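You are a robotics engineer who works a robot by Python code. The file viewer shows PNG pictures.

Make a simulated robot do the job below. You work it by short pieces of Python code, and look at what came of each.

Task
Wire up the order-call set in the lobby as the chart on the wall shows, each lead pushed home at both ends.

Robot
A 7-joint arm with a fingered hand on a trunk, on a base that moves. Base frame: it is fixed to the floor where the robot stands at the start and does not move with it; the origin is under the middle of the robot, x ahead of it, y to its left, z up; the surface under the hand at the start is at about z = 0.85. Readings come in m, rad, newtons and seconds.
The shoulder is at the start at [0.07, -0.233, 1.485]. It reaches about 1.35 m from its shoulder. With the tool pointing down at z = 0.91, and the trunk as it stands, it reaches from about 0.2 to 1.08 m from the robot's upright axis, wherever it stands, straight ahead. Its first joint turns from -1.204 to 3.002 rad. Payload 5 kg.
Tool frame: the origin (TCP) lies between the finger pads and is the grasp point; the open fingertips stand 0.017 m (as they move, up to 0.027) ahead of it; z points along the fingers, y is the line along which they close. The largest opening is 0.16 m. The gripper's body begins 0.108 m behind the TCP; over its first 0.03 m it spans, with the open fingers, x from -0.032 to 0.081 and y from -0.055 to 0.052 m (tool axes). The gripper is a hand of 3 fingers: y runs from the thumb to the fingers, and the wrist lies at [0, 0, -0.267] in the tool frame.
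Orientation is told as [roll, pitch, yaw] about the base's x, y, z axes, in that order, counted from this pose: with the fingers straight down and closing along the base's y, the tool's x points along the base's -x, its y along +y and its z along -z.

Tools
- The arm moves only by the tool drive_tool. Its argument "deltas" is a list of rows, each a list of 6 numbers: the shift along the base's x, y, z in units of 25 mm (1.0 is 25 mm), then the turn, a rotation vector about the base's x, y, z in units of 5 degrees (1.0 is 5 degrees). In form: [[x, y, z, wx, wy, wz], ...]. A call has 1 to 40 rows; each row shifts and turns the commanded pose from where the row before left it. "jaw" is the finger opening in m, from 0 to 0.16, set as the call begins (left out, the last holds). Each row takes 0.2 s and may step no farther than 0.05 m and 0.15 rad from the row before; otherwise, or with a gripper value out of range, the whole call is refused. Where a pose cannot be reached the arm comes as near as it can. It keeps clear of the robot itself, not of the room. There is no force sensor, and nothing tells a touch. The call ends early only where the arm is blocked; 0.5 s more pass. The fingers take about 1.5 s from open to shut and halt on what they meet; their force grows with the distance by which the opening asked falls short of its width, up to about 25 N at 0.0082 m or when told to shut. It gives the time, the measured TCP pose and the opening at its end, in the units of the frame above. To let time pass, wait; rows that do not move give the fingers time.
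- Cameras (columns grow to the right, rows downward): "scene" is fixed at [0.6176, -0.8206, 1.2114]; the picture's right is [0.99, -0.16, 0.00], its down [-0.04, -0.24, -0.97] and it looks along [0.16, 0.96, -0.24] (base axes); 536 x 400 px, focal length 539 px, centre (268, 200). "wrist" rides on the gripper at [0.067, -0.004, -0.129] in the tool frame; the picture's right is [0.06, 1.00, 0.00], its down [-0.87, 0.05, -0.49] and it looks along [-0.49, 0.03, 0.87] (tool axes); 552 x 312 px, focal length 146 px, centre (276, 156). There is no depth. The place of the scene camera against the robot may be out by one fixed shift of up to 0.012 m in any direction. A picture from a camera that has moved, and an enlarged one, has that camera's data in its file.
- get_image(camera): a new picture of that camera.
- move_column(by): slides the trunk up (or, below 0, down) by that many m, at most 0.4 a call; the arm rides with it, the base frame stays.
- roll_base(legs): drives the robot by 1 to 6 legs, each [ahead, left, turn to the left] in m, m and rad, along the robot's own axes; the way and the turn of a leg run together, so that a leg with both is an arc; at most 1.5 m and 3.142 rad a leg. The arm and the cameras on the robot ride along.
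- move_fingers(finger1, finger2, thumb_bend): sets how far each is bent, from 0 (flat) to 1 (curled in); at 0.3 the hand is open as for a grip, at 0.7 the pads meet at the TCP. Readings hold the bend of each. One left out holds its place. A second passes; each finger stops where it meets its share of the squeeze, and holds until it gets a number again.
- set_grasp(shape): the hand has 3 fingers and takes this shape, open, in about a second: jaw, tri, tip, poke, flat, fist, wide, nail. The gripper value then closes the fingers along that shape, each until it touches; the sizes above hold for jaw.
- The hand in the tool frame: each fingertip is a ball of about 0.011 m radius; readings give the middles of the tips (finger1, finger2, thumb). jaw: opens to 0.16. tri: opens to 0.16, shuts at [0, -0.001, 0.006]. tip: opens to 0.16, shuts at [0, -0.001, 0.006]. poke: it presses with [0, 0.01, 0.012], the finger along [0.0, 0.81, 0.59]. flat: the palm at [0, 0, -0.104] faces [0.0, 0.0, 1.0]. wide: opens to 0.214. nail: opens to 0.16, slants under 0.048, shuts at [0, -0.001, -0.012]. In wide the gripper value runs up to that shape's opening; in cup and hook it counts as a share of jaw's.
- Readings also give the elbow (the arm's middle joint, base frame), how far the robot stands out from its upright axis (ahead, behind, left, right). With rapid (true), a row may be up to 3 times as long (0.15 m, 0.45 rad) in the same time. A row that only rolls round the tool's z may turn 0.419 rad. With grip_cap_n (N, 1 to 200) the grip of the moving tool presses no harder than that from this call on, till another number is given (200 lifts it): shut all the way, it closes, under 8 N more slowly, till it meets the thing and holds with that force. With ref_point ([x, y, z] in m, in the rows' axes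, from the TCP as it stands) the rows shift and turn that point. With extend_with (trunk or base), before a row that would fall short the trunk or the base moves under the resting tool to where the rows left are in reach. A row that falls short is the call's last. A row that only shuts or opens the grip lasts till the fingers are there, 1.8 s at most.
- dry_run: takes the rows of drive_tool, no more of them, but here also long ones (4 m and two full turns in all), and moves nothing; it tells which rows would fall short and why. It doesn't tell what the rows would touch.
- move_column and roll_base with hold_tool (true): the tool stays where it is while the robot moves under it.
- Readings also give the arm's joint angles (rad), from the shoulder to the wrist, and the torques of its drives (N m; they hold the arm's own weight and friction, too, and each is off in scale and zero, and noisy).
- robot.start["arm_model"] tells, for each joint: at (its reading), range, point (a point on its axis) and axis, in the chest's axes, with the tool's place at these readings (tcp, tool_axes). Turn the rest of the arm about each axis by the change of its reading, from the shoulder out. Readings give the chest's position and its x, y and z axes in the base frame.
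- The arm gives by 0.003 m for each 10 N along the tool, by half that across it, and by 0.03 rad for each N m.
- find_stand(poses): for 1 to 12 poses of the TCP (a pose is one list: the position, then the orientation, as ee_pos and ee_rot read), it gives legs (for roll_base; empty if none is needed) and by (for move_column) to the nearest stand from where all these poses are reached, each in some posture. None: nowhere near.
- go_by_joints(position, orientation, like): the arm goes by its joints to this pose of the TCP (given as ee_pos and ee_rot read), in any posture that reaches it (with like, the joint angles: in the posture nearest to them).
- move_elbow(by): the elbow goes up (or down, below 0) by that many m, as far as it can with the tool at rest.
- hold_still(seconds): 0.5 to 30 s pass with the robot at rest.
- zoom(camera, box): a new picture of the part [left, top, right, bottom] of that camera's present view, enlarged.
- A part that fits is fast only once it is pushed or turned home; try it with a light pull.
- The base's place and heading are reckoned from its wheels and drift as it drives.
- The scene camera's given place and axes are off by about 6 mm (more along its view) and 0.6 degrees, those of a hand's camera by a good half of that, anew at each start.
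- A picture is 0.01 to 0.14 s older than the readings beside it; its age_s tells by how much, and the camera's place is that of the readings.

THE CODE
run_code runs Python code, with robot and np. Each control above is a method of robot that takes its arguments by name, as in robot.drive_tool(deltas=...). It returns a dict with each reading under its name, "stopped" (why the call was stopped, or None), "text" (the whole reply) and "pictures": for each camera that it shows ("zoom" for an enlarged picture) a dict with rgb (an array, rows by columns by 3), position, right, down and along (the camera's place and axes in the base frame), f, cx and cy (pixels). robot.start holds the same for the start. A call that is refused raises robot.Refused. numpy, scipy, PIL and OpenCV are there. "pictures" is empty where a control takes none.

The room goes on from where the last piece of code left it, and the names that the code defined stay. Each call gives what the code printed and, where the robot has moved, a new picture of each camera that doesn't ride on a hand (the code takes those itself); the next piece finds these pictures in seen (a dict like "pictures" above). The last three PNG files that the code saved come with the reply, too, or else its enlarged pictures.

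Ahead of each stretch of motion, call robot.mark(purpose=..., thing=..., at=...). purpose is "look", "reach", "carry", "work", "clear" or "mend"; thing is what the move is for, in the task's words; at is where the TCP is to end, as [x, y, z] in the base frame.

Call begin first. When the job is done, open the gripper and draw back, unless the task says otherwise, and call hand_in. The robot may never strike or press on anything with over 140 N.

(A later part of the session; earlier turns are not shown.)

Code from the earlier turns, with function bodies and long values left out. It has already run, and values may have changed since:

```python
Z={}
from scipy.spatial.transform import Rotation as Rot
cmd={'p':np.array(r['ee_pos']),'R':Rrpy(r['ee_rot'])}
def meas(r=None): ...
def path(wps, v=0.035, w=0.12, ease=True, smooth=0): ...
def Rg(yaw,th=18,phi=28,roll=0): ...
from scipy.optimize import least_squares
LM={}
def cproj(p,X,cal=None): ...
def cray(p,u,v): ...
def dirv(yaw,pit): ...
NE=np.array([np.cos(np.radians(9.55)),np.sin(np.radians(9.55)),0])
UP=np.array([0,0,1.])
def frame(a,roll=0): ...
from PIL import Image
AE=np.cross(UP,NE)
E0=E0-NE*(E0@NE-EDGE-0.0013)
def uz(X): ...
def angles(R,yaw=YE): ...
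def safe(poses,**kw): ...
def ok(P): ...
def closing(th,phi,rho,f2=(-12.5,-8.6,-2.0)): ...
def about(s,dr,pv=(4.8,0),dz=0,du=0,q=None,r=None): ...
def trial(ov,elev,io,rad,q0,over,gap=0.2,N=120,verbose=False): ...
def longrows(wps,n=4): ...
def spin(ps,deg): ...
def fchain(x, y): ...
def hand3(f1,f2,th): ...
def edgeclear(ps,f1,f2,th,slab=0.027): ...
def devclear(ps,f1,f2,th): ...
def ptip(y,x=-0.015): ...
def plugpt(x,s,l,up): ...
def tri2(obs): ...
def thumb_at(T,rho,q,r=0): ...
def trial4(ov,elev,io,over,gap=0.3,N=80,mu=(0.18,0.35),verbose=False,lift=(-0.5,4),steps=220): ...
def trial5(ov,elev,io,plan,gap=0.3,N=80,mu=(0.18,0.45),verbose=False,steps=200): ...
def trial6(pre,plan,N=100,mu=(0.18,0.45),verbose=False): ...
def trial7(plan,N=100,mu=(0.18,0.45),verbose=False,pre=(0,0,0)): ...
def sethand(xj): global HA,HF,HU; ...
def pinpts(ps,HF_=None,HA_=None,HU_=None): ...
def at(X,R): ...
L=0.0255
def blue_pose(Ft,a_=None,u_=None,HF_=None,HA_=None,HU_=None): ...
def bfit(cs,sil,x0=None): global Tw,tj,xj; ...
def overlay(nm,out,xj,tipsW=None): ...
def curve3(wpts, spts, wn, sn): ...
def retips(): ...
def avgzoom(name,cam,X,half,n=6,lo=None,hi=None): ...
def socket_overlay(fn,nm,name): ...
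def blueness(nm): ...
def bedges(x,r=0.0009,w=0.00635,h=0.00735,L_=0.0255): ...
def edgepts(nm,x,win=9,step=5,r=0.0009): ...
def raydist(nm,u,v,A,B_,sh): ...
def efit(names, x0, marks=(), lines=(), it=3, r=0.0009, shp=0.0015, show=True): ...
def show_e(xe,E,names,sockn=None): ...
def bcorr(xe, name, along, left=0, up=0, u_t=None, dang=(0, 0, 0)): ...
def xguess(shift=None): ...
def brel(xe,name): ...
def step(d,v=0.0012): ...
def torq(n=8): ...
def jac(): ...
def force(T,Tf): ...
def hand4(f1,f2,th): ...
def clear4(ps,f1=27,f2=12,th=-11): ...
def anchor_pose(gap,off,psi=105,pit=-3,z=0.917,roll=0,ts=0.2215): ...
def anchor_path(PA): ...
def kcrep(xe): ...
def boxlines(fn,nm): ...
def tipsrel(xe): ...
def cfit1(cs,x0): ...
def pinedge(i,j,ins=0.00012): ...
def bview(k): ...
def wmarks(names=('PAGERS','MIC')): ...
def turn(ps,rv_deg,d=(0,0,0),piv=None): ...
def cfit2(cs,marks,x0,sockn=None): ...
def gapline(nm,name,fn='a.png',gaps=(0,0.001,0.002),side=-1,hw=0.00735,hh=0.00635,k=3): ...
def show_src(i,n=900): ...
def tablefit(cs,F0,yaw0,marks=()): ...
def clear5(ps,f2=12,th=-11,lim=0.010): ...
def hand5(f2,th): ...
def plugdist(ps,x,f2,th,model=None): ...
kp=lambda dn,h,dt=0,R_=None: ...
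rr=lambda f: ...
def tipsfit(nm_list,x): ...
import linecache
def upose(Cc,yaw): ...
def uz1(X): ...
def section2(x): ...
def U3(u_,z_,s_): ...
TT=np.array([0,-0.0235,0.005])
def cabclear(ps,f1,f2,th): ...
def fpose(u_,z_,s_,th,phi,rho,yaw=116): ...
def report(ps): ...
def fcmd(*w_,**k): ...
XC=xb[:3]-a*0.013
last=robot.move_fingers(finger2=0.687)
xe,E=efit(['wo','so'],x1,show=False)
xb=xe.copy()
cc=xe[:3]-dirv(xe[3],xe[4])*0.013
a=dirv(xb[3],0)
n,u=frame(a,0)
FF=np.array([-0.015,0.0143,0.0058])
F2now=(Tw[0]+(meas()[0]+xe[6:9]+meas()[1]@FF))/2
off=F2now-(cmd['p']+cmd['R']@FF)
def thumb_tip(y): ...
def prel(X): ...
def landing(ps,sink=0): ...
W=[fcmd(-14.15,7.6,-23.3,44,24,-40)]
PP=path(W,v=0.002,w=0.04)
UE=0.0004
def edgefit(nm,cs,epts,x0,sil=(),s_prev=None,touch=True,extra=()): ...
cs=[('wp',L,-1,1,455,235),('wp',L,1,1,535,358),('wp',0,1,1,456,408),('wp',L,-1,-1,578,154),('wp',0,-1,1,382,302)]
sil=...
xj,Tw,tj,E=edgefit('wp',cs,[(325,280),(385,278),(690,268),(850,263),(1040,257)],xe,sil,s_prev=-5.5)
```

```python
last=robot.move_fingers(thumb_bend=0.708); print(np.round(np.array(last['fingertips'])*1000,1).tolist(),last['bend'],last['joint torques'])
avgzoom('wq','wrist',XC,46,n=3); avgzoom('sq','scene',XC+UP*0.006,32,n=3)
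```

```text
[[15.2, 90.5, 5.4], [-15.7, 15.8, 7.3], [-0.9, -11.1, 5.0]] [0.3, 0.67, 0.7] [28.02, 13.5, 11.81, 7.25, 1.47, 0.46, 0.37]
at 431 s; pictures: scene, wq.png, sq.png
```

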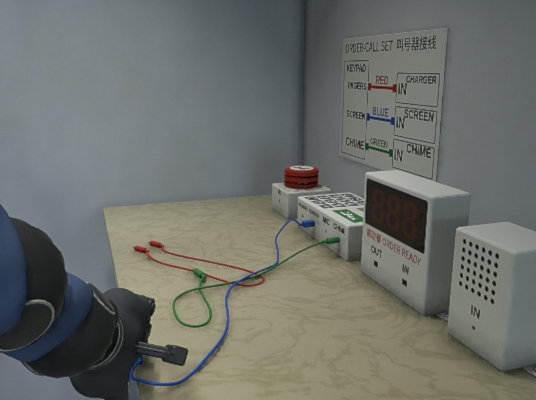

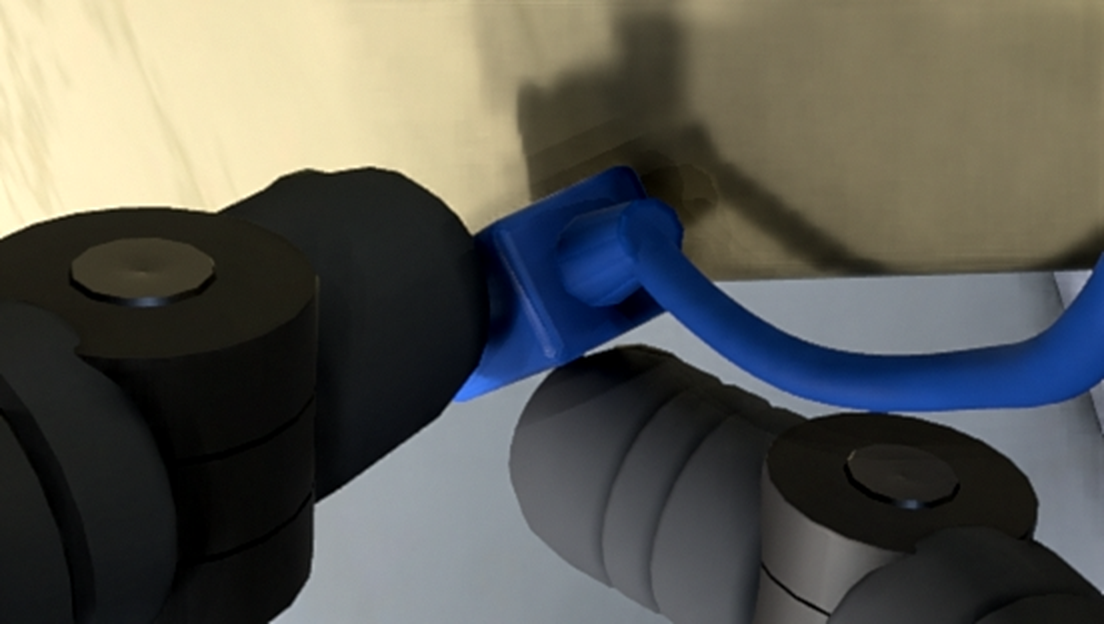

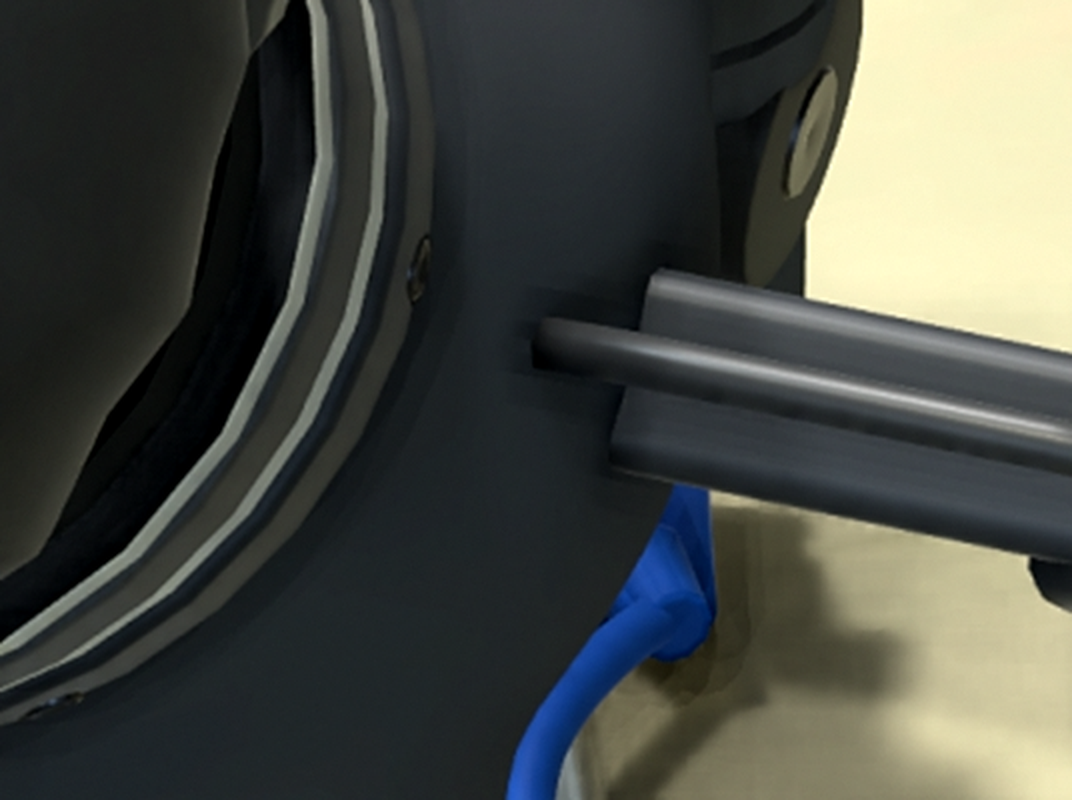

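```python
FF=np.array([-0.015,0.0157,0.007]); TT=np.array([0,-0.0111,0.0046])
cs=[('wq',L,-1,1,497,224),('wq',L,1,1,552,364),('wq',0,1,1,462,401),('wq',L,-1,-1,628,166)]
sil=[('wq',2,u,v) for u,v in[(368,167),(430,195),(468,237),(488,300),(478,362)]]+[('wq',1,u,v) for u,v in[(575,360),(527,403),(510,462),(524,517),(567,565)]]
x0=xj.copy(); x0[4]=x0[5]=0
xj,Tw,tj,E=edgefit('wq',cs,[(690,281),(850,277),(1040,272)],x0,sil,s_prev=-6.5,extra=('sq',)); show_e(xj[:9],E,['wq','sq'])
```

```text
rms 0.31 n 107 ang [111.3  -2.   -0.1] shift [0.3 0.9 1.4] tips [[-15.4, 16.3, 5.7], [-0.4, -8.5, 3.7]] lowest -0.1
f2 uz [-14.    7.6 -23.9] left/up/behind [17.4 -0.1 13.4]
th uz [  8.9  25.5 -21.4] left/up/behind [-5.6 17.7 16.2]
chi -33 gap 0.5 | xi 94 gap -1.3 | iota 37.7
  s 0 [[-5.9, -0.1, -8.7], [6.6, -0.1, -6.2], [6.5, 14.6, -5.7]] (BL,BR,TR)
  s 0.013 [[-3.2, 0.4, -21.5], [9.2, 0.4, -18.9], [9.1, 15.1, -18.4]] (BL,BR,TR)
  s 0.0255 [[-0.7, 0.8, -33.7], [11.8, 0.8, -31.1], [11.7, 15.5, -30.6]] (BL,BR,TR)
at 431 s; pictures: a.png, b.png
```

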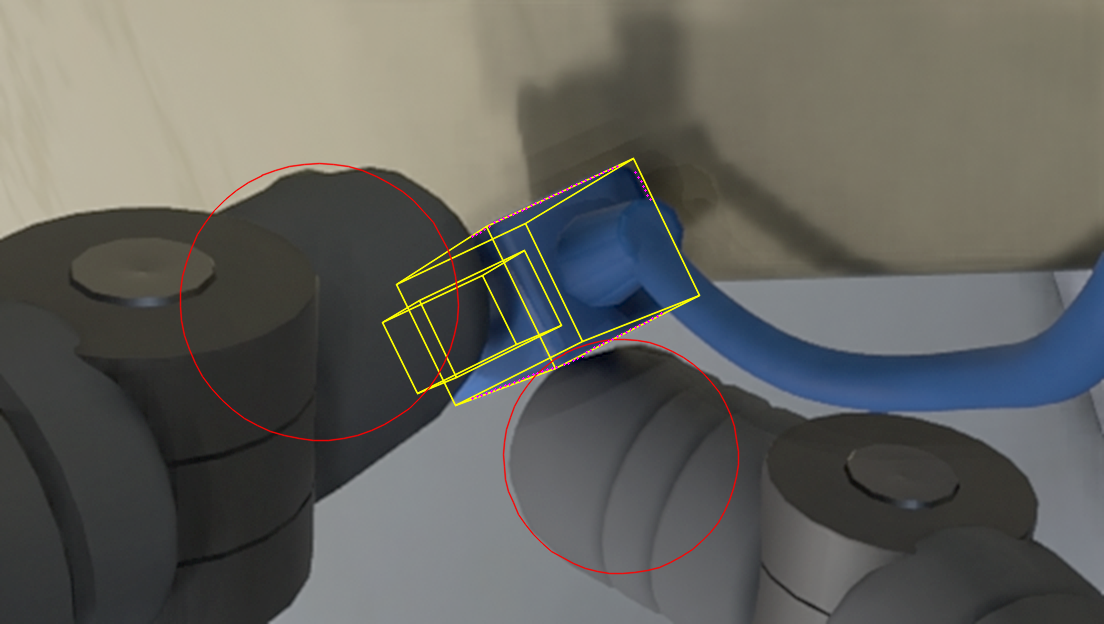

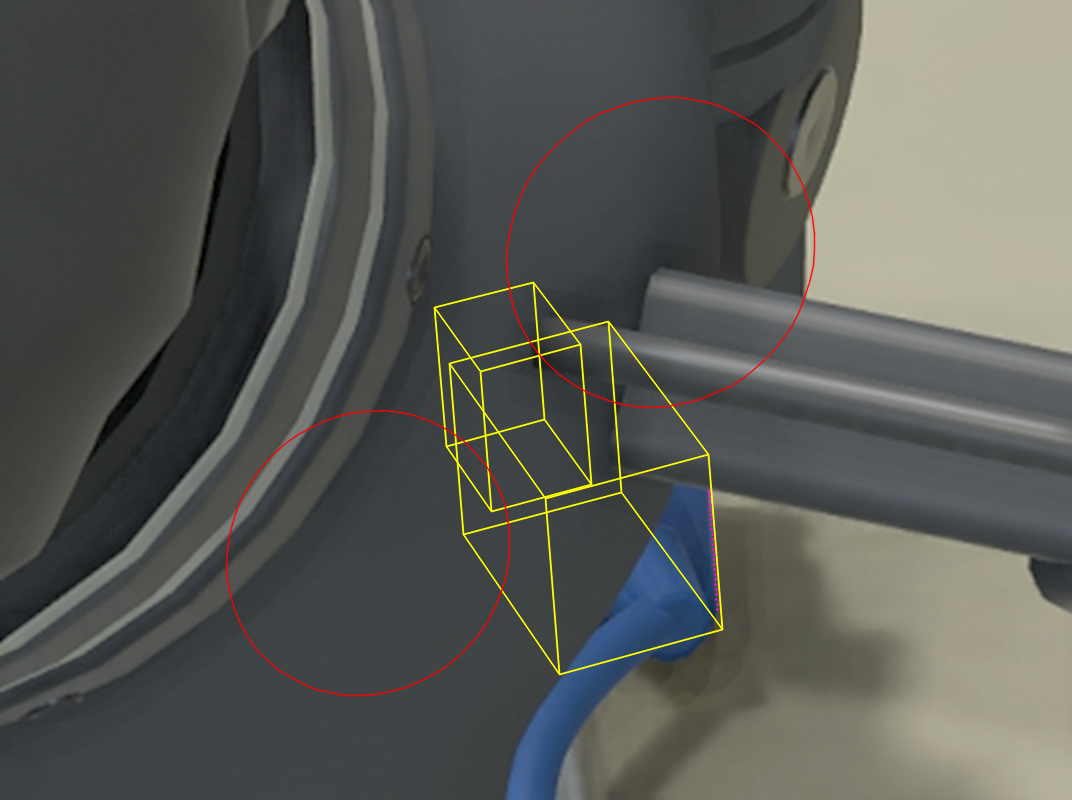

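```python
TT=np.array([0,-0.0088,0.0038]); FF=np.array([-0.015,0.0285,0.0062])
def tpose(u_,z_,s_,th,phi,rho,yaw=112):
    R=Rg(yaw,th,phi,rho); return (U3(u_,z_,s_)-R@TT,R)
print(angles(cmd['R'],112),angles(cmd['R'],116))
xb=xj[:9].copy(); xb[4]=xb[5]=0; xb[2]=0.8498+0.00735; xb[:3]-=NE*0.002; a=dirv(xb[3],0); n,u=frame(a,0)
cab=[U3(6,9,-40),U3(-2,11,-48),U3(-7,13,-62),U3(-8,16,-80),U3(-6,18,-95),U3(3,18,-110),U3(20,16,-122)]
CAB=np.concatenate([np.linspace(cab[i],cab[i+1],6) for i in range(len(cab)-1)])
for yaw in (111,114):
  for th,phi,rho in [(48,20,-54),(48,20,-57),(48,20,-60),(52,20,-57),(48,16,-57),(48,20,-64)]:
    ps=tpose(9,25.5,-21.4,th,phi,rho,yaw); F2=ps[0]+ps[1]@FF; f,t=prel(F2),prel(ps[0]+ps[1]@TT)
    print(yaw,th,phi,rho,uz(F2),f,t,'iota %.0f'%np.degrees(np.arctan2(t[1]-f[1],f[0]-t[0])),{k:float(v) for k,v in edgeclear((ps[0]-NE*UE,ps[1]),91,28.5,-8.8).items() if v<7},cabclear(ps,91,28.5,-8.8),ok(longrows([ps]))[:30])
```

```text
[ 46.4872  28.4513 -36.8376] [ 44.  24. -40.]
111 48 20 -54 [-14.2  -7.4 -23.4] [15.5 -7.4 13.3] [-7.6 25.5 16.1] iota 55 {'f2a': 4.2, 'f2N': 3.8} {} OK
111 48 20 -57 [-12.5  -8.5 -23. ] [13.8 -8.5 13.3] [-7.6 25.5 16.1] iota 58 {'f2a': 2.5, 'f2N': 1.7} {} OK
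111 48 20 -60 [-10.7  -9.6 -22.7] [12.  -9.6 13.3] [-7.6 25.5 16.1] iota 61 {'f2a': 0.7, 'f2N': -0.5} {} OK
111 52 20 -57 [-12.6  -8.4 -23. ] [13.9 -8.4 13.2] [-7.6 25.5 16.1] iota 58 {'f2a': 2.6, 'f2N': 2.4} {} OK
111 48 16 -57 [-14.5  -7.2 -21.5] [15.4 -7.2 11.4] [-7.6 25.5 16.1] iota 55 {'f2a': 4.4, 'f2N': 3.8} {} OK
111 48 20 -64 [ -8.3 -10.9 -22.2] [  9.5 -10.9  13.3] [-7.6 25.5 16.1] iota 65 {'f1c': 6.4, 'f2a': -1.8, 'f2N': -0.6} {} OK
114 48 20 -54 [-14.1  -7.4 -24.6] [15.6 -7.4 14.5] [-7.6 25.5 16.1] iota 55 {'f2a': 4.0, 'f2N': 4.1} {} OK
114 48 20 -57 [-12.4  -8.5 -24.1] [13.9 -8.5 14.4] [-7.6 25.5 16.1] iota 58 {'f2a': 2.3, 'f2N': 2.0} {} OK
114 48 20 -60 [-10.6  -9.6 -23.7] [12.1 -9.6 14.3] [-7.6 25.5 16.1] iota 61 {'f1c': 4.9, 'f2a': 0.6, 'f2N': -0.1} {} OK
114 52 20 -57 [-12.5  -8.4 -24.1] [14.1 -8.4 14.4] [-7.6 25.5 16.1] iota 57 {'f1c': 2.9, 'f2a': 2.5, 'f2N': 2.8, 'palm': 6.8} {} OK
114 48 16 -57 [-14.4  -7.2 -22.7] [15.6 -7.2 12.6] [-7.6 25.5 16.1] iota 55 {'f2a': 4.4, 'f2N': 4.3} {} OK
114 48 20 -64 [ -8.2 -10.9 -23.1] [  9.6 -10.9  14.2] [-7.6 25.5 16.1] iota 65 {'f1c': 2.0, 'f2a': -1.8, 'f2b': 6.1, 'f2N': -0.6} {} OK
at 431 s; pictures: scene
```

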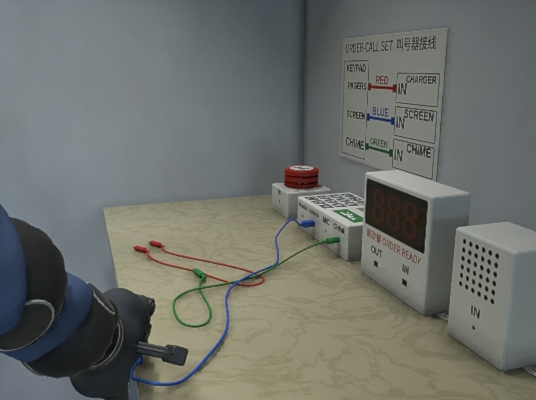

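```python
last=robot.move_fingers(finger2=0.615); print(np.round(np.array(last['fingertips'])*1000,1).tolist(),last['bend'])
P=(cmd['p']-NE*0.003-UP*0.0003,cmd['R'].copy())
robot.mark(purpose='work',thing='blue lead, second plug: draw it over the edge',at=[float(v) for v in P[0]])
r=safe([P]); print(last['joint torques'])
avgzoom('wr','wrist',XC,46,n=3); avgzoom('sr','scene',XC+UP*0.006,32,n=3)
```

```text
[[15.2, 90.5, 5.4], [-14.8, 28.3, 5.4], [-0.3, -11.1, 4.9]] [0.3, 0.61, 0.7]
err mm [-1.4 -0.1  0.4] deg [ 0.29 -0.24 -0.21]
[30.01, 14.33, 12.94, 7.31, 2.54, 0.7, -0.1]
at 433 s; pictures: scene, wr.png, sr.png
```

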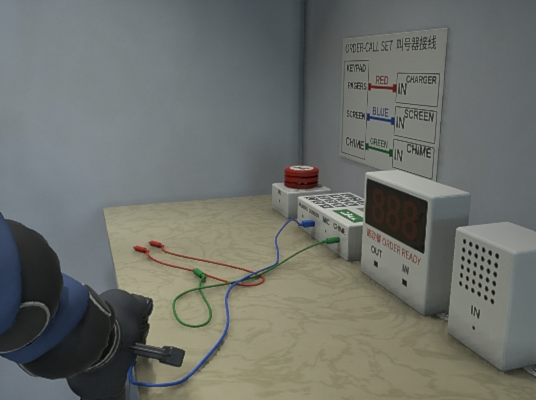

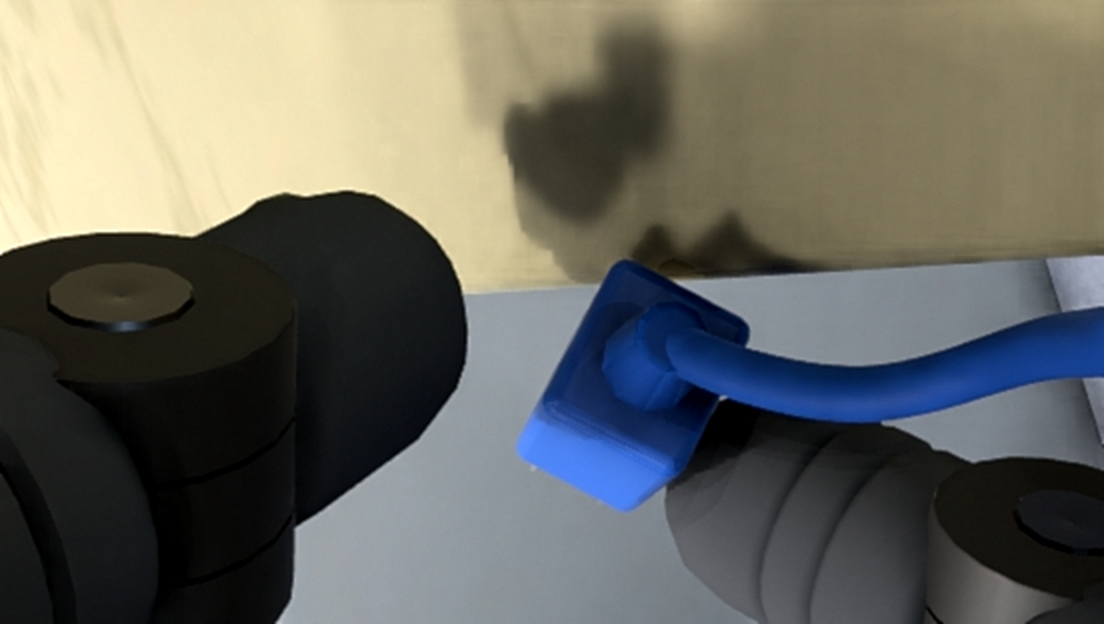

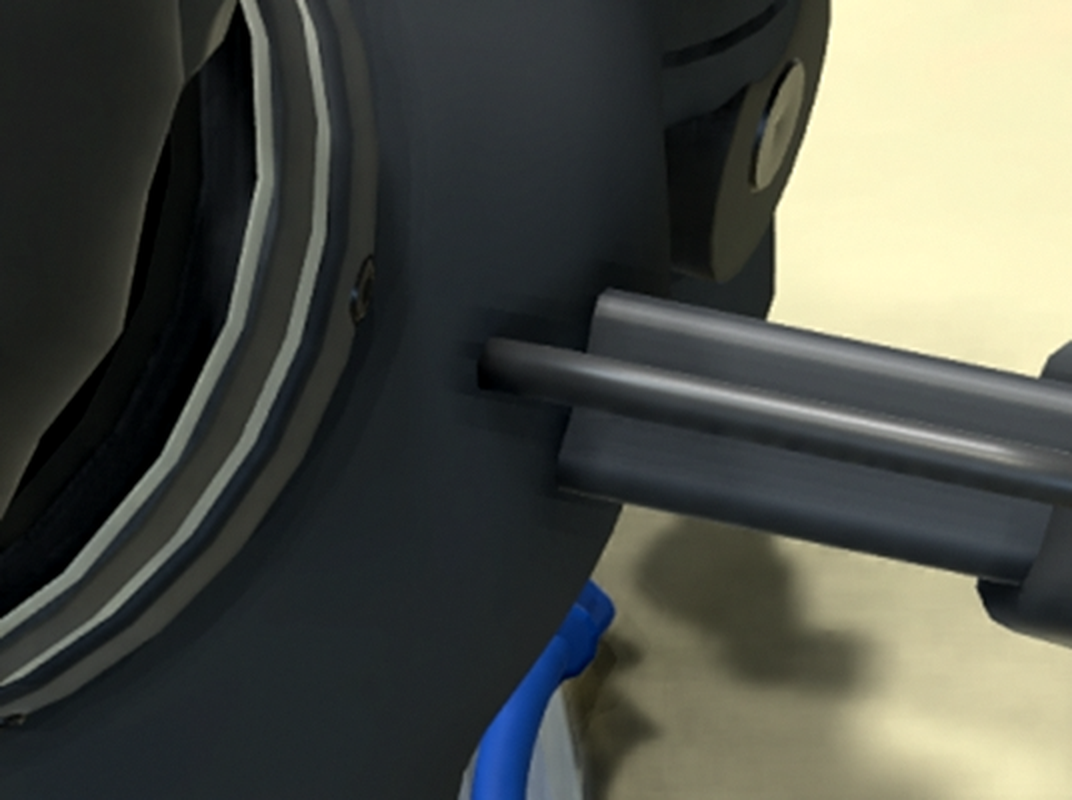

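```python
FF=np.array([-0.015,0.0285,0.0058]); TT=np.array([0,-0.0095,0.0042])
cs=[('wr',L,-1,1,541,400),('wr',L,1,1,678,472),('wr',0,1,1,626,511),('wr',L,-1,-1,622,260),('wr',0,-1,1,518,449),('wr',L,1,-1,749,326)]
sil=[('wr',2,u,v) for u,v in[(345,191),(407,218),(447,262),(467,325),(460,385)]]+[('wr',1,u,v) for u,v in[(666,505),(680,558),(725,605),(740,402)]]+[('sr',2,774,300)]
x0=xj.copy(); x0[:3]+=(-NE*9-UP*2)/1000; x0[5]=np.radians(-50); x0[4]=-0.1
xj,Tw,tj,E=edgefit('wr',cs,[(470,294),(595,286),(690,278),(850,270),(1040,259)],x0,sil,s_prev=-7.5,touch=False); show_e(xj[:9],E,['wr','sr'])
```

```text
rms 0.42 n 97 ang [121.  -13.5 -32.6] shift [0.2 0.3 0.3] tips [[-15.0, 28.6, 6.0], [0.8, -12.2, 4.3]] lowest 0.4
f2 uz [-23.3  -4.5 -28.7] left/up/behind [17.4  2.2 12.6]
th uz [  6.8  25.8 -19.6] left/up/behind [-24.6   9.7  22.2]
chi -41 gap 0.5 | xi 7 gap 6.8 | iota 10.1
  s 0 [[-14.2, -9.5, -12.5], [-4.8, -2.9, -7.1], [-13.2, 9.1, -7.3]] (BL,BR,TR)
  s 0.013 [[-9.6, -6.5, -24.3], [-0.2, 0.1, -18.9], [-8.6, 12.2, -19.1]] (BL,BR,TR)
  s 0.0255 [[-5.1, -3.6, -35.6], [4.3, 3.1, -30.2], [-4.2, 15.1, -30.4]] (BL,BR,TR)
at 433 s; pictures: a.png, b.png
```

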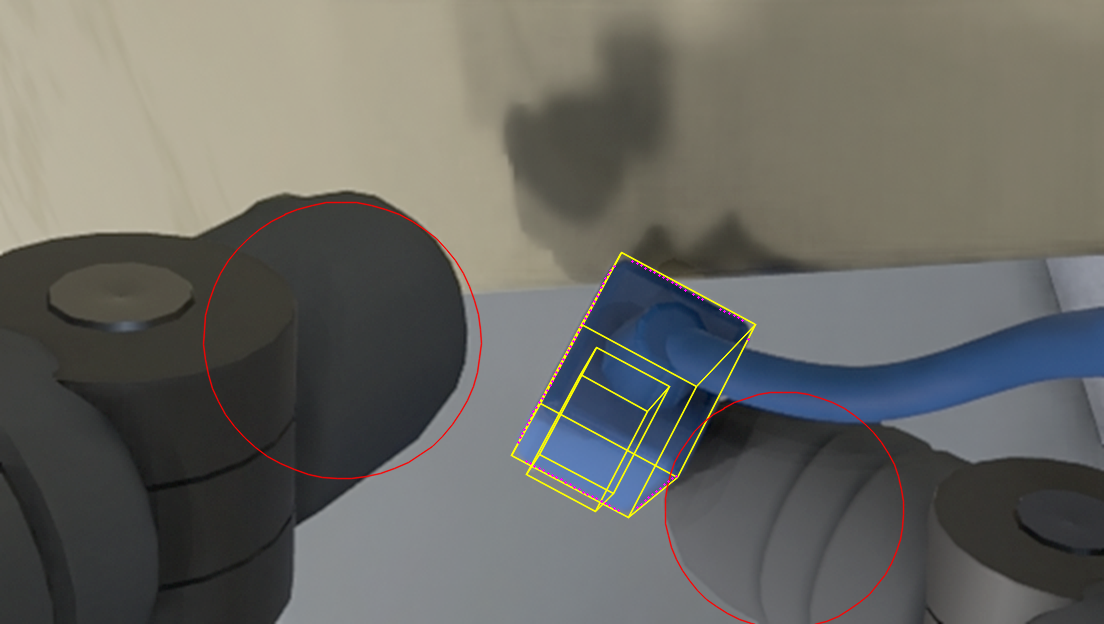

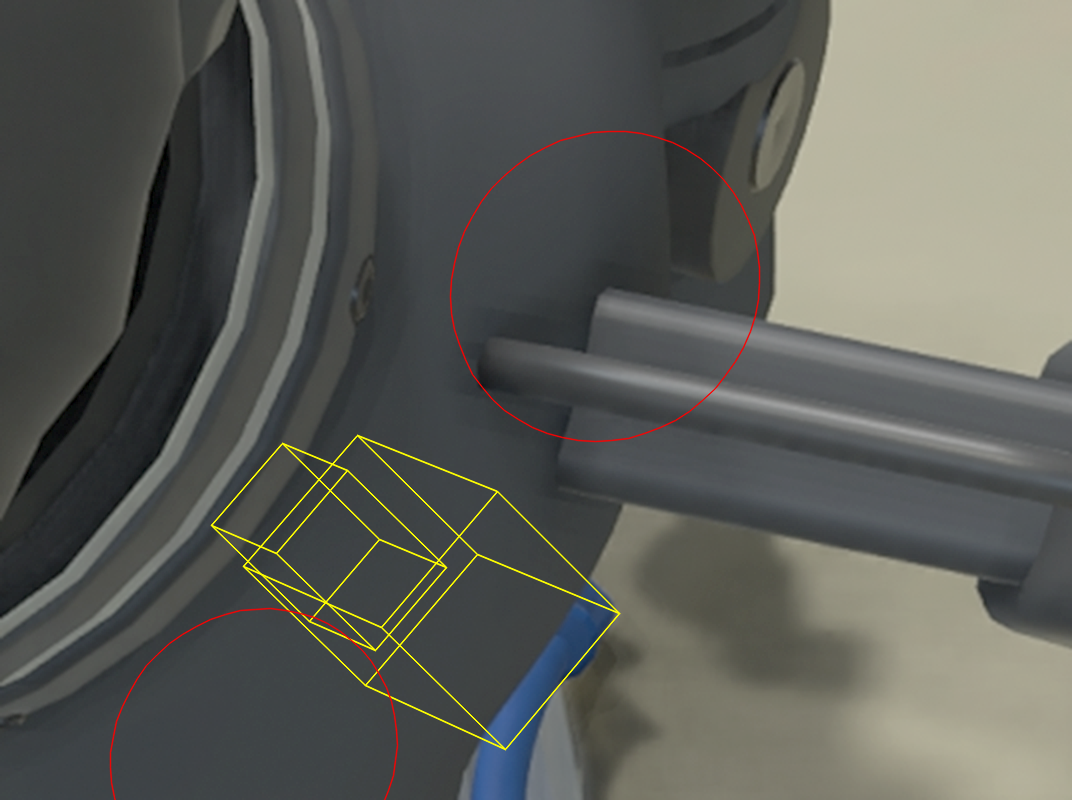

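```python
avgzoom('sock1','scene',LM['scrIN'],16,n=8,lo=0,hi=110)
avgzoom('sock2','scene',LM['OUT'],16,n=8,lo=0,hi=110)
ims=[]
for k in ('w_in','w_out','w6_s'):
    if k in Z:
        A=np.asarray(Z[k]['rgb']).astype(float); ims.append(np.clip(A/np.percentile(A,90),0,1)**0.6*255)
Image.fromarray(np.vstack(ims).astype(np.uint8)).save('a.png')
```

```text
at 433 s; pictures: sock1.png, sock2.png, a.png
```

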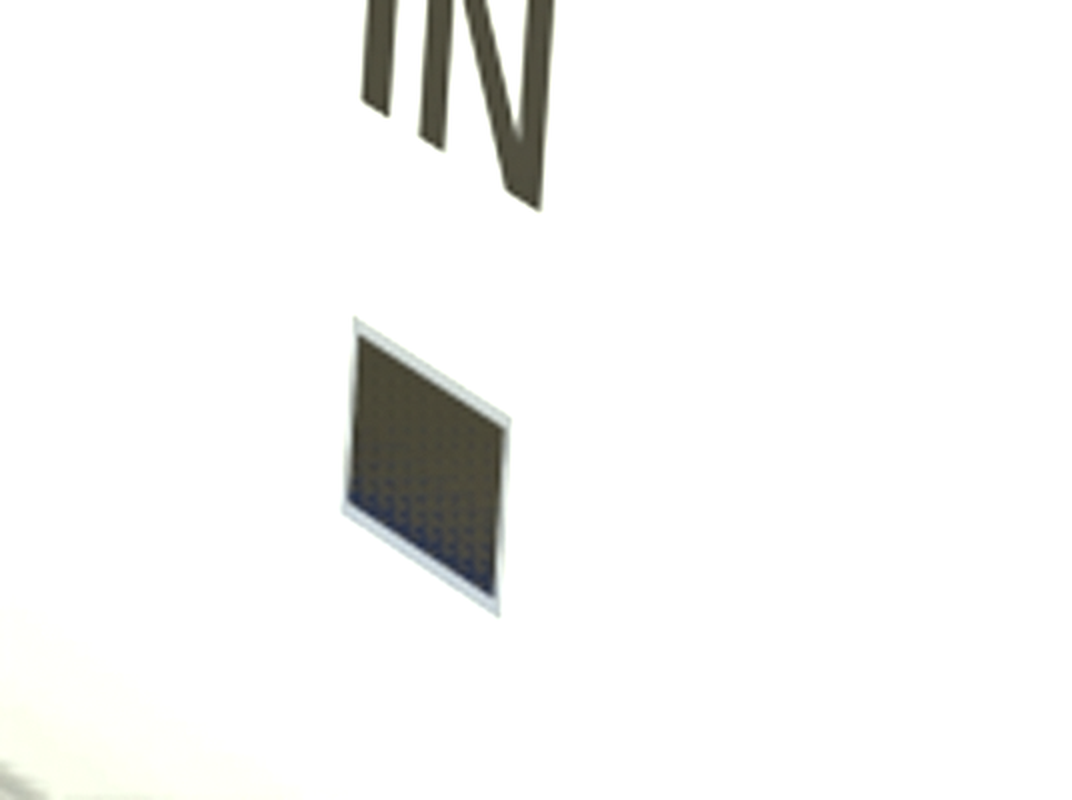

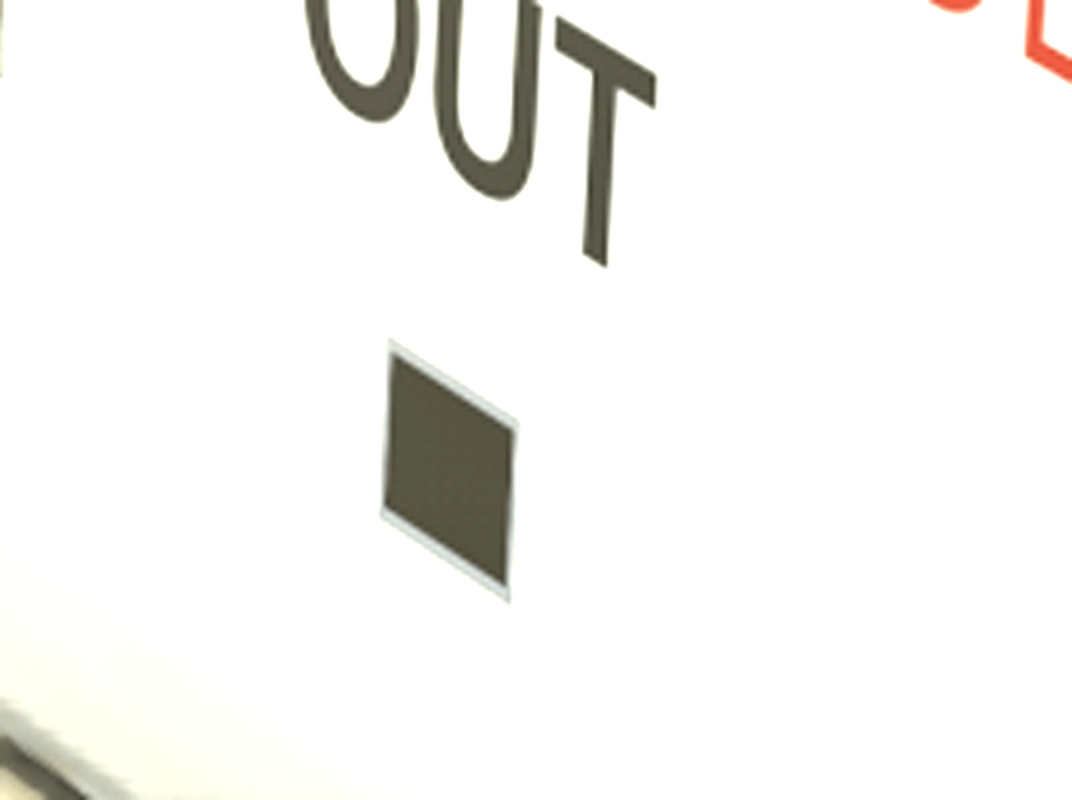

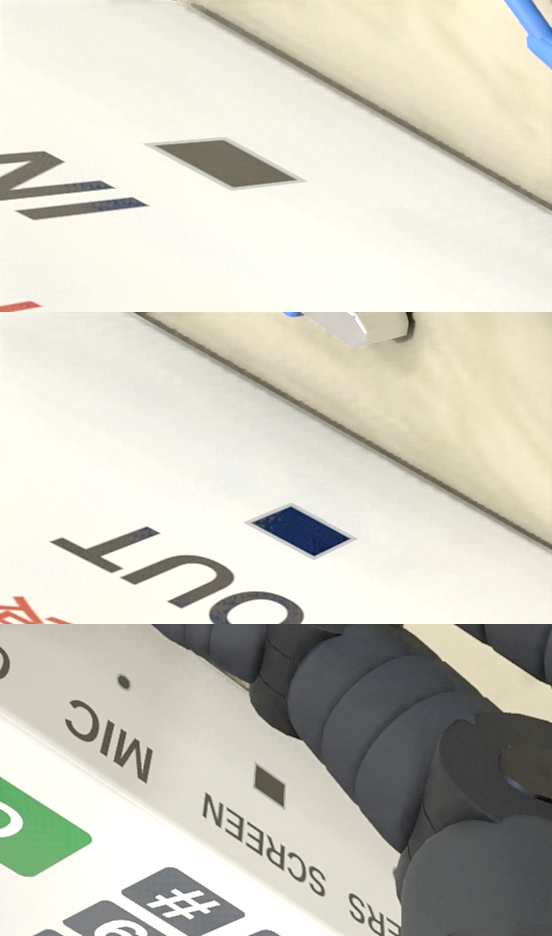

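```python
xn=xj[:9].copy(); a=dirv(xn[3],xn[4]); n,u=frame(a,xn[5])
def prel2(X,x=None):
    x=xn if x is None else x; a_=dirv(x[3],x[4]); n_,u_=frame(a_,x[5]); d=X-x[:3]; return np.round(np.array([d@n_,d@u_,-d@a_])*1000,1)
F2now=Tw[0]; off=F2now-(cmd['p']+cmd['R']@FF); print(np.round(off*1000,1),angles(cmd['R'],116))
for th,phi,rho in [(44,24,-40),(42,20,-33),(40,16,-30),(40,14,-26),(38,12,-26),(38,10,-24)]:
    R=Rg(116,th,phi,rho); ps=(F2now-R@FF,R)
    print(th,phi,rho,[(y,prel2(ps[0]+R@thumb_tip(y)).tolist()) for y in (-10,-4,1)],uz(ps[0]+R@thumb_tip(1)),{k:float(v) for k,v in edgeclear((ps[0]-NE*UE,ps[1]),91,28.5,0).items() if v<7},plugdist(ps,xn,28.5,-10,lambda f2,th:hand3(91,f2,th)))
```

```text
[-1.1  0.5  0.4] [ 44.  24. -40.]
44 24 -40 [(-10, [-22.4, 8.9, 21.4]), (-4, [-16.5, 7.6, 23.2]), (1, [-11.3, 7.2, 25.6])] [ -0.3  17.6 -28.4] {'th1': 3.8} {'body:th1': 4.7, 'body:f2a': 0.5}
42 20 -33 [(-10, [-22.7, 1.7, 22.5]), (-4, [-16.7, 1.5, 24.1]), (1, [-11.4, 2.0, 26.4])] [  3.   13.6 -29. ] {'th1': -0.7, 'thN': 4.6} {'body:th1': 4.9, 'body:f2a': 0.5}
40 16 -30 [(-10, [-22.1, -2.5, 24.0]), (-4, [-15.9, -2.1, 25.4]), (1, [-10.7, -0.9, 27.4])] [  4.5  11.1 -30.2] {'th1': -3.5, 'thN': 0.4} {'body:th1': 4.2, 'body:f2a': 0.5}
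40 14 -26 [(-10, [-21.3, -6.4, 24.4]), (-4, [-15.2, -5.4, 25.7]), (1, [-10.1, -3.8, 27.7])] [  5.8   8.5 -30.6] {'th1': -6.3, 'thN': -0.6} {'body:th1': 3.4, 'body:f2a': 0.5}
38 12 -26 [(-10, [-20.8, -7.2, 25.4]), (-4, [-14.7, -6.0, 26.5]), (1, [-9.6, -4.2, 28.4])] [  5.9   8.1 -31.5] {'th1': -6.8, 'thN': -0.6} {'body:th1': 2.9, 'body:f2a': 0.5}
38 10 -24 [(-10, [-19.9, -9.6, 26.0]), (-4, [-13.9, -8.0, 27.1]), (1, [-8.9, -5.9, 28.8])] [  6.5   6.4 -32.2] {'th1': -8.6, 'thN': -0.6} {'body:th1': 2.2, 'body:f2a': 0.5}
at 433 s; pictures: none, as the robot has not moved
```

```python
Rc=cmd['R'].copy(); v0=Rc@(thumb_tip(-3)-FF)
for tg in [(-16.5,3.5,14.5),(-16.5,5,15),(-16.5,6.5,15.5)]:
    X=xn[:3]+(n*tg[0]+u*tg[1]-a*tg[2])/1000; v1=X-F2now; ax=np.cross(v0,v1); ang=np.arctan2(np.linalg.norm(ax),v0@v1); R=Rot.from_rotvec(ax/np.linalg.norm(ax)*ang).as_matrix()@Rc; ps=(F2now-R@FF,R)
    print(tg,np.degrees(ang).round(1),angles(R,116).round(1),[(y,prel2(ps[0]+R@thumb_tip(y)).tolist()) for y in (-10,-4,1)],uz(ps[0]+R@thumb_tip(1)),{k:float(v) for k,v in edgeclear((ps[0]-NE*UE,ps[1]),91,28.5,0).items() if v<7},plugdist(ps,xn,28.5,-10,lambda f2,th:hand3(91,f2,th)),cabclear(ps,91,28.5,-10))
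```

```text
(-16.5, 3.5, 14.5) 16.7 [ 41.2  43.  -18.3] [(-10, [-23.9, 4.2, 10.5]), (-4, [-18.5, 3.5, 13.8]), (1, [-14.1, 3.7, 17.5])] [  0.8  14.3 -19.8] {'th1': -0.5, 'thN': 3.8, 'f1b': 5.1, 'f1c': 4.6} {'body:th1': 5.9, 'body:f2a': 0.5} {'f1c': 0.8}
(-16.5, 5, 15) 15.0 [ 41.5  42.4 -21.3] [(-10, [-23.8, 5.9, 11.1]), (-4, [-18.4, 5.1, 14.3]), (1, [-14.0, 5.1, 18.0])] [  0.1  15.5 -20.3] {'th1': 0.8, 'thN': 5.7, 'f1b': 5.7, 'f1c': 4.8} {'body:th1': 5.8, 'body:f2a': 0.5} {'f1c': 2.2}
(-16.5, 6.5, 15.5) 13.7 [ 41.7  41.8 -24.3] [(-10, [-23.6, 7.7, 11.7]), (-4, [-18.2, 6.6, 14.9]), (1, [-13.7, 6.5, 18.4])] [ -0.7  16.6 -20.8] {'th1': 2.0, 'f1b': 6.2, 'f1c': 5.2} {'body:th1': 5.7, 'body:f2a': 0.5} {'f1c': 3.6}
at 433 s; pictures: none, as the robot has not moved
```

```python
tg=(-16.5,5.3,17); X=xn[:3]+(n*tg[0]+u*tg[1]-a*tg[2])/1000; v1=X-F2now; ax=np.cross(v0,v1); ang=np.arctan2(np.linalg.norm(ax),v0@v1); R=Rot.from_rotvec(ax/np.linalg.norm(ax)*ang).as_matrix()@Rc
print(angles(R,116).round(1)); ps=(cmd['p']+Rc@FF-R@FF+n*(-0.0002),R)
robot.mark(purpose='mend',thing='blue lead, second plug: catch it at the edge',at=[float(v) for v in ps[0]])
r=safe(path([ps],v=0.002,w=0.03))
XN=xn[:3]-a*0.013
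avgzoom('ws','wrist',XN,46,n=2); avgzoom('ss','scene',XN+UP*0.006,32,n=2)
```

```text
[ 42.5  38.3 -25. ]
err mm [ 0.1  0.4 -0.6] deg [ 0.17 -0.32  0.25]
at 435 s; pictures: scene, ws.png, ss.png
```

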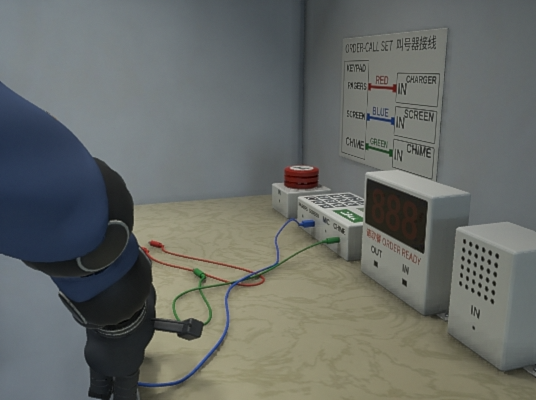

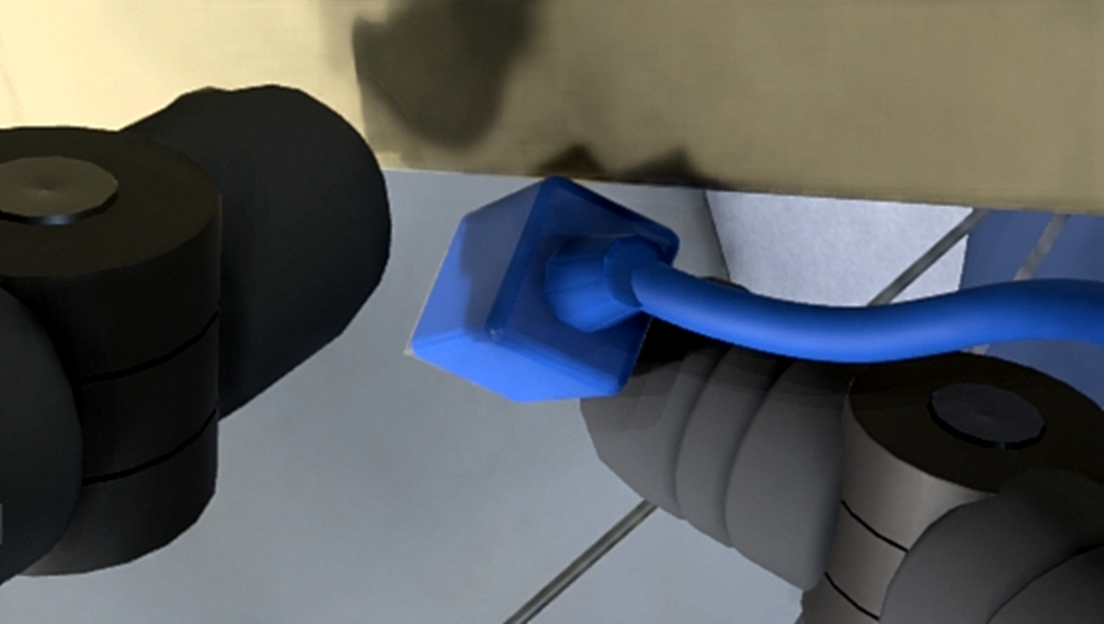

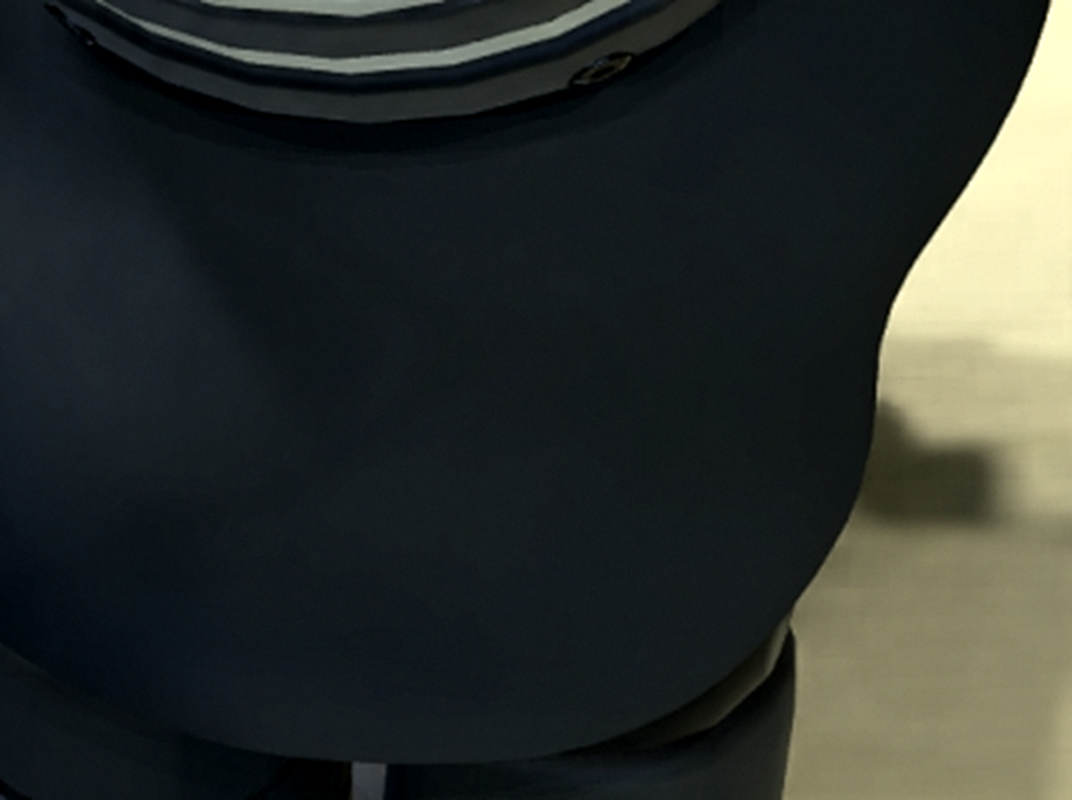

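```python
cs=[('ws',L,-1,1,494,337),('ws',L,1,1,616,393),('ws',0,1,1,520,400),('ws',L,-1,-1,555,176),('ws',0,-1,1,412,348),('ws',L,1,-1,679,238),('ws',0,-1,-1,465,215)]
sil=[('ws',2,u,v) for u,v in[(275,85),(335,115),(375,160),(391,222),(383,280)]]+[('ws',1,u,v) for u,v in[(581,402),(598,455),(640,498)]]
xj,Tw,tj,E=edgefit('ws',cs,[(390,168),(500,175),(710,189),(900,202),(1090,215)],xj,sil,s_prev=-9.5,touch=True); show_e(xj[:9],E,['ws'])
xn=xj[:9].copy(); p,R=meas()
print([(y,prel2(p+xj[6:9]+R@thumb_tip(y)).tolist(),uz(p+xj[6:9]+R@thumb_tip(y)).tolist()) for y in (-10,-4,1)])
```

```text
Traceback (most recent call last):
  File "code356", line 22, in edgefit
    s=least_squares(res,x,x_scale=[1e-3]*3+[0.02]*3+[1e-3]*9,loss='soft_l1'); x=s.x
  File "code356", line 12, in res
    for k,s,i,j,uu,vv in cs: o+=list((cproj(Z[k],x[:3]-a*s+n*i*0.00605+u*j*0.00705-(x[6:9] if k[0]=='w' else 0))-[uu,vv])/(3 if it==0 else 6))
                                      ~~~~~^^^^^^^^^^^^^^^^^^^^^^^^^^^^^^^^^^^^^^^^^^^^^^^^^^^^^^^^^^^^^^^^^^^^^
  File "code28", line 28, in cproj
    o,R=campose(p,cal); q=(np.array(X)-o)@R
        ~~~~~~~^^^^^^^
  File "code28", line 24, in campose
    cal=cal or CAL; R=Rc(p); o=np.array(p['position'],float); d=cal['w'] if iswrist(p) else cal['s']
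                      ~~^^^
TypeError: 'numpy.ndarray' object is not callable
at 435 s; pictures: none, as the robot has not moved
```

```python
import ast
def restore(name,upto=330):
    best=None
    for i in range(upto):
        src=''.join(linecache.getlines('code%d'%i))
        if name not in src: continue
        try: tr=ast.parse(src)
        except Exception: continue
        for nd in tr.body:
            if isinstance(nd,ast.FunctionDef) and nd.name==name: best=(i,ast.get_source_segment(src,nd))
            if isinstance(nd,ast.Assign) and isinstance(nd.value,ast.Lambda) and getattr(nd.targets[0],'id',None)==name: best=(i,ast.get_source_segment(src,nd))
    print(best); exec(best[1],globals())
restore('Rc')
xj,Tw,tj,E=edgefit('ws',cs,[(390,168),(500,175),(710,189),(900,202),(1090,215)],xj,sil,s_prev=-9.5,touch=True); show_e(xj[:9],E,['ws'])
xn=xj[:9].copy(); p,R=meas()
print([(y,prel2(p+xj[6:9]+R@thumb_tip(y)).tolist(),uz(p+xj[6:9]+R@thumb_tip(y)).tolist()) for y in (-10,-4,1)])
```

```text
(28, "def Rc(p):\n    M=np.column_stack([p['right'],p['down'],p['along']]).astype(float); U,_,V=np.linalg.svd(M); return U@V")
rms 0.29 n 102 ang [119.7 -14.  -35.3] shift [-2.4 -0.3 -0.5] tips [[-14.9, 29.5, 5.9], [0.4, -10.3, 4.7]] lowest 0.1
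f2 uz [-24.6  -6.9 -29.5] left/up/behind [16.9  2.4 14.4]
th uz [  4.3  19.1 -12. ] left/up/behind [-25.7   5.1  14.4]
chi -43 gap 0.0 | xi -7 gap 7.7 | iota 3.6
  s 0 [[-15.9, -12.2, -11.9], [-6.8, -5.0, -6.7], [-15.8, 6.6, -6.9]] (BL,BR,TR)
  s 0.013 [[-11.6, -9.0, -23.8], [-2.4, -1.9, -18.5], [-11.4, 9.7, -18.8]] (BL,BR,TR)
  s 0.0255 [[-7.4, -6.0, -35.2], [1.7, 1.1, -29.9], [-7.3, 12.8, -30.1]] (BL,BR,TR)
[(-10, [-25.3, 5.5, 14.5], [3.8, 19.2, -12.3]), (-4, [-19.8, 4.7, 17.5], [1.3, 16.2, -17.3]), (1, [-15.2, 4.7, 20.9], [-0.9, 14.5, -22.3])]
at 435 s; pictures: a.png
```

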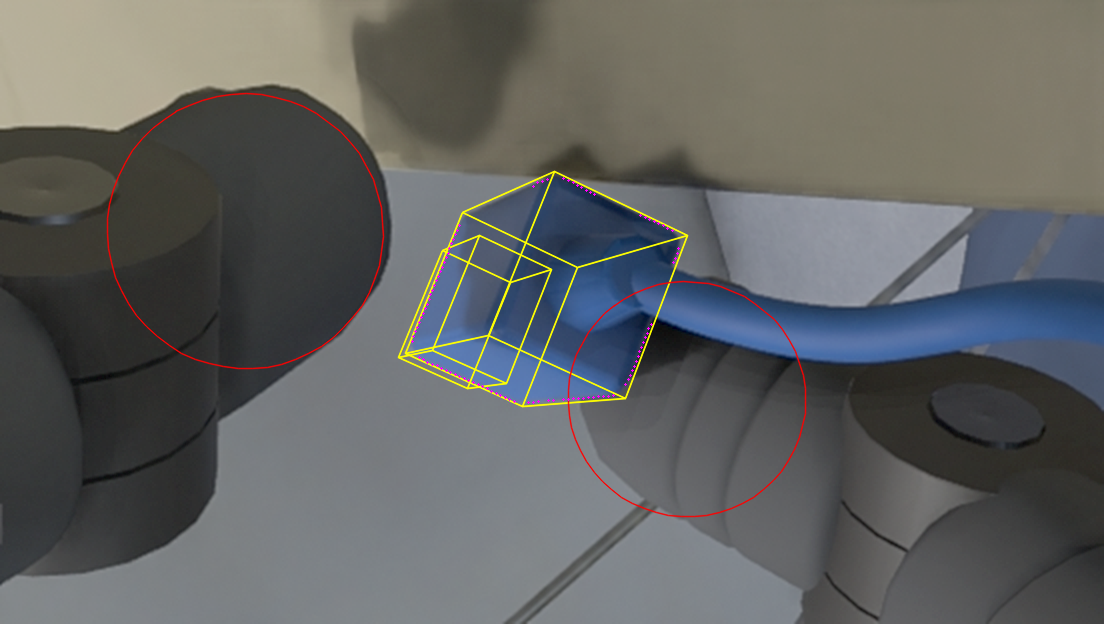

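```python
last=robot.move_fingers(thumb_bend=0.768); print(np.round(np.array(last['fingertips'])*1000,1).tolist(),last['bend'])
avgzoom('wt','wrist',XN,46,n=2)
```

```text
[[15.2, 90.5, 5.4], [-14.8, 28.3, 5.4], [-0.2, -3.2, 2.2]] [0.3, 0.61, 0.72]
at 439 s; pictures: scene, wt.png
```

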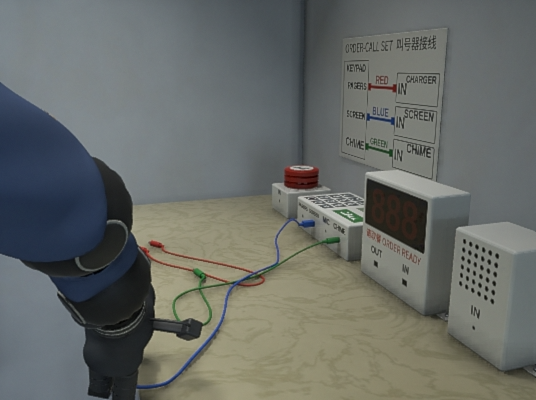

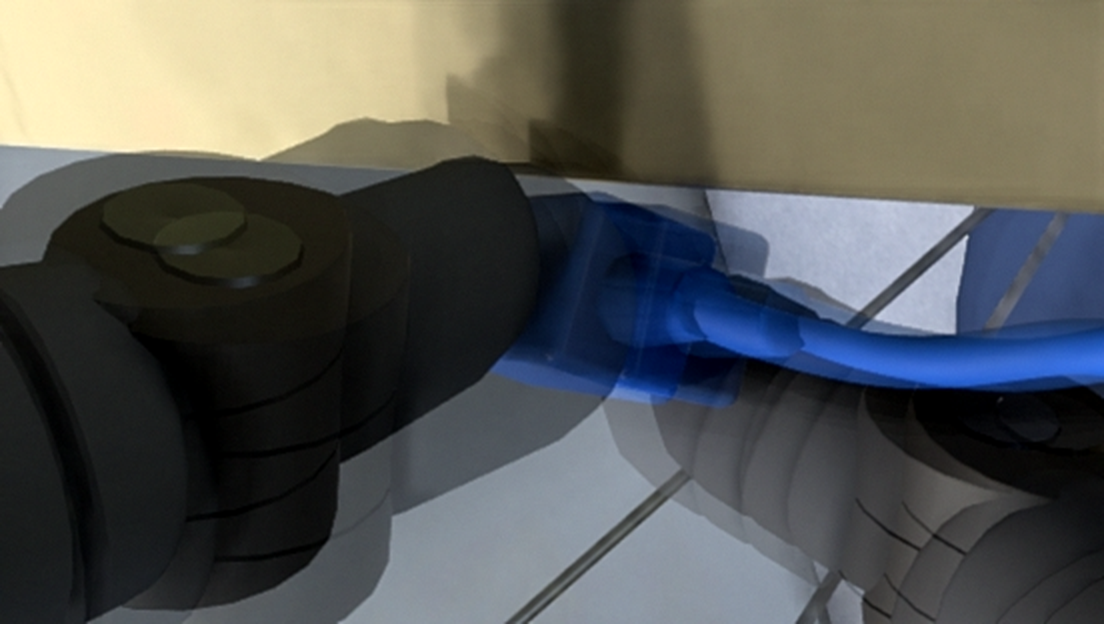

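```python
retips(); avgzoom('wt','wrist',XN,46,n=2)
```

```text
tips [[14.9, 91.1, 5.9], [-15.2, 25.1, 6.6], [-0.4, -8.8, 2.6]]
at 439 s; pictures: scene, wt.png
```

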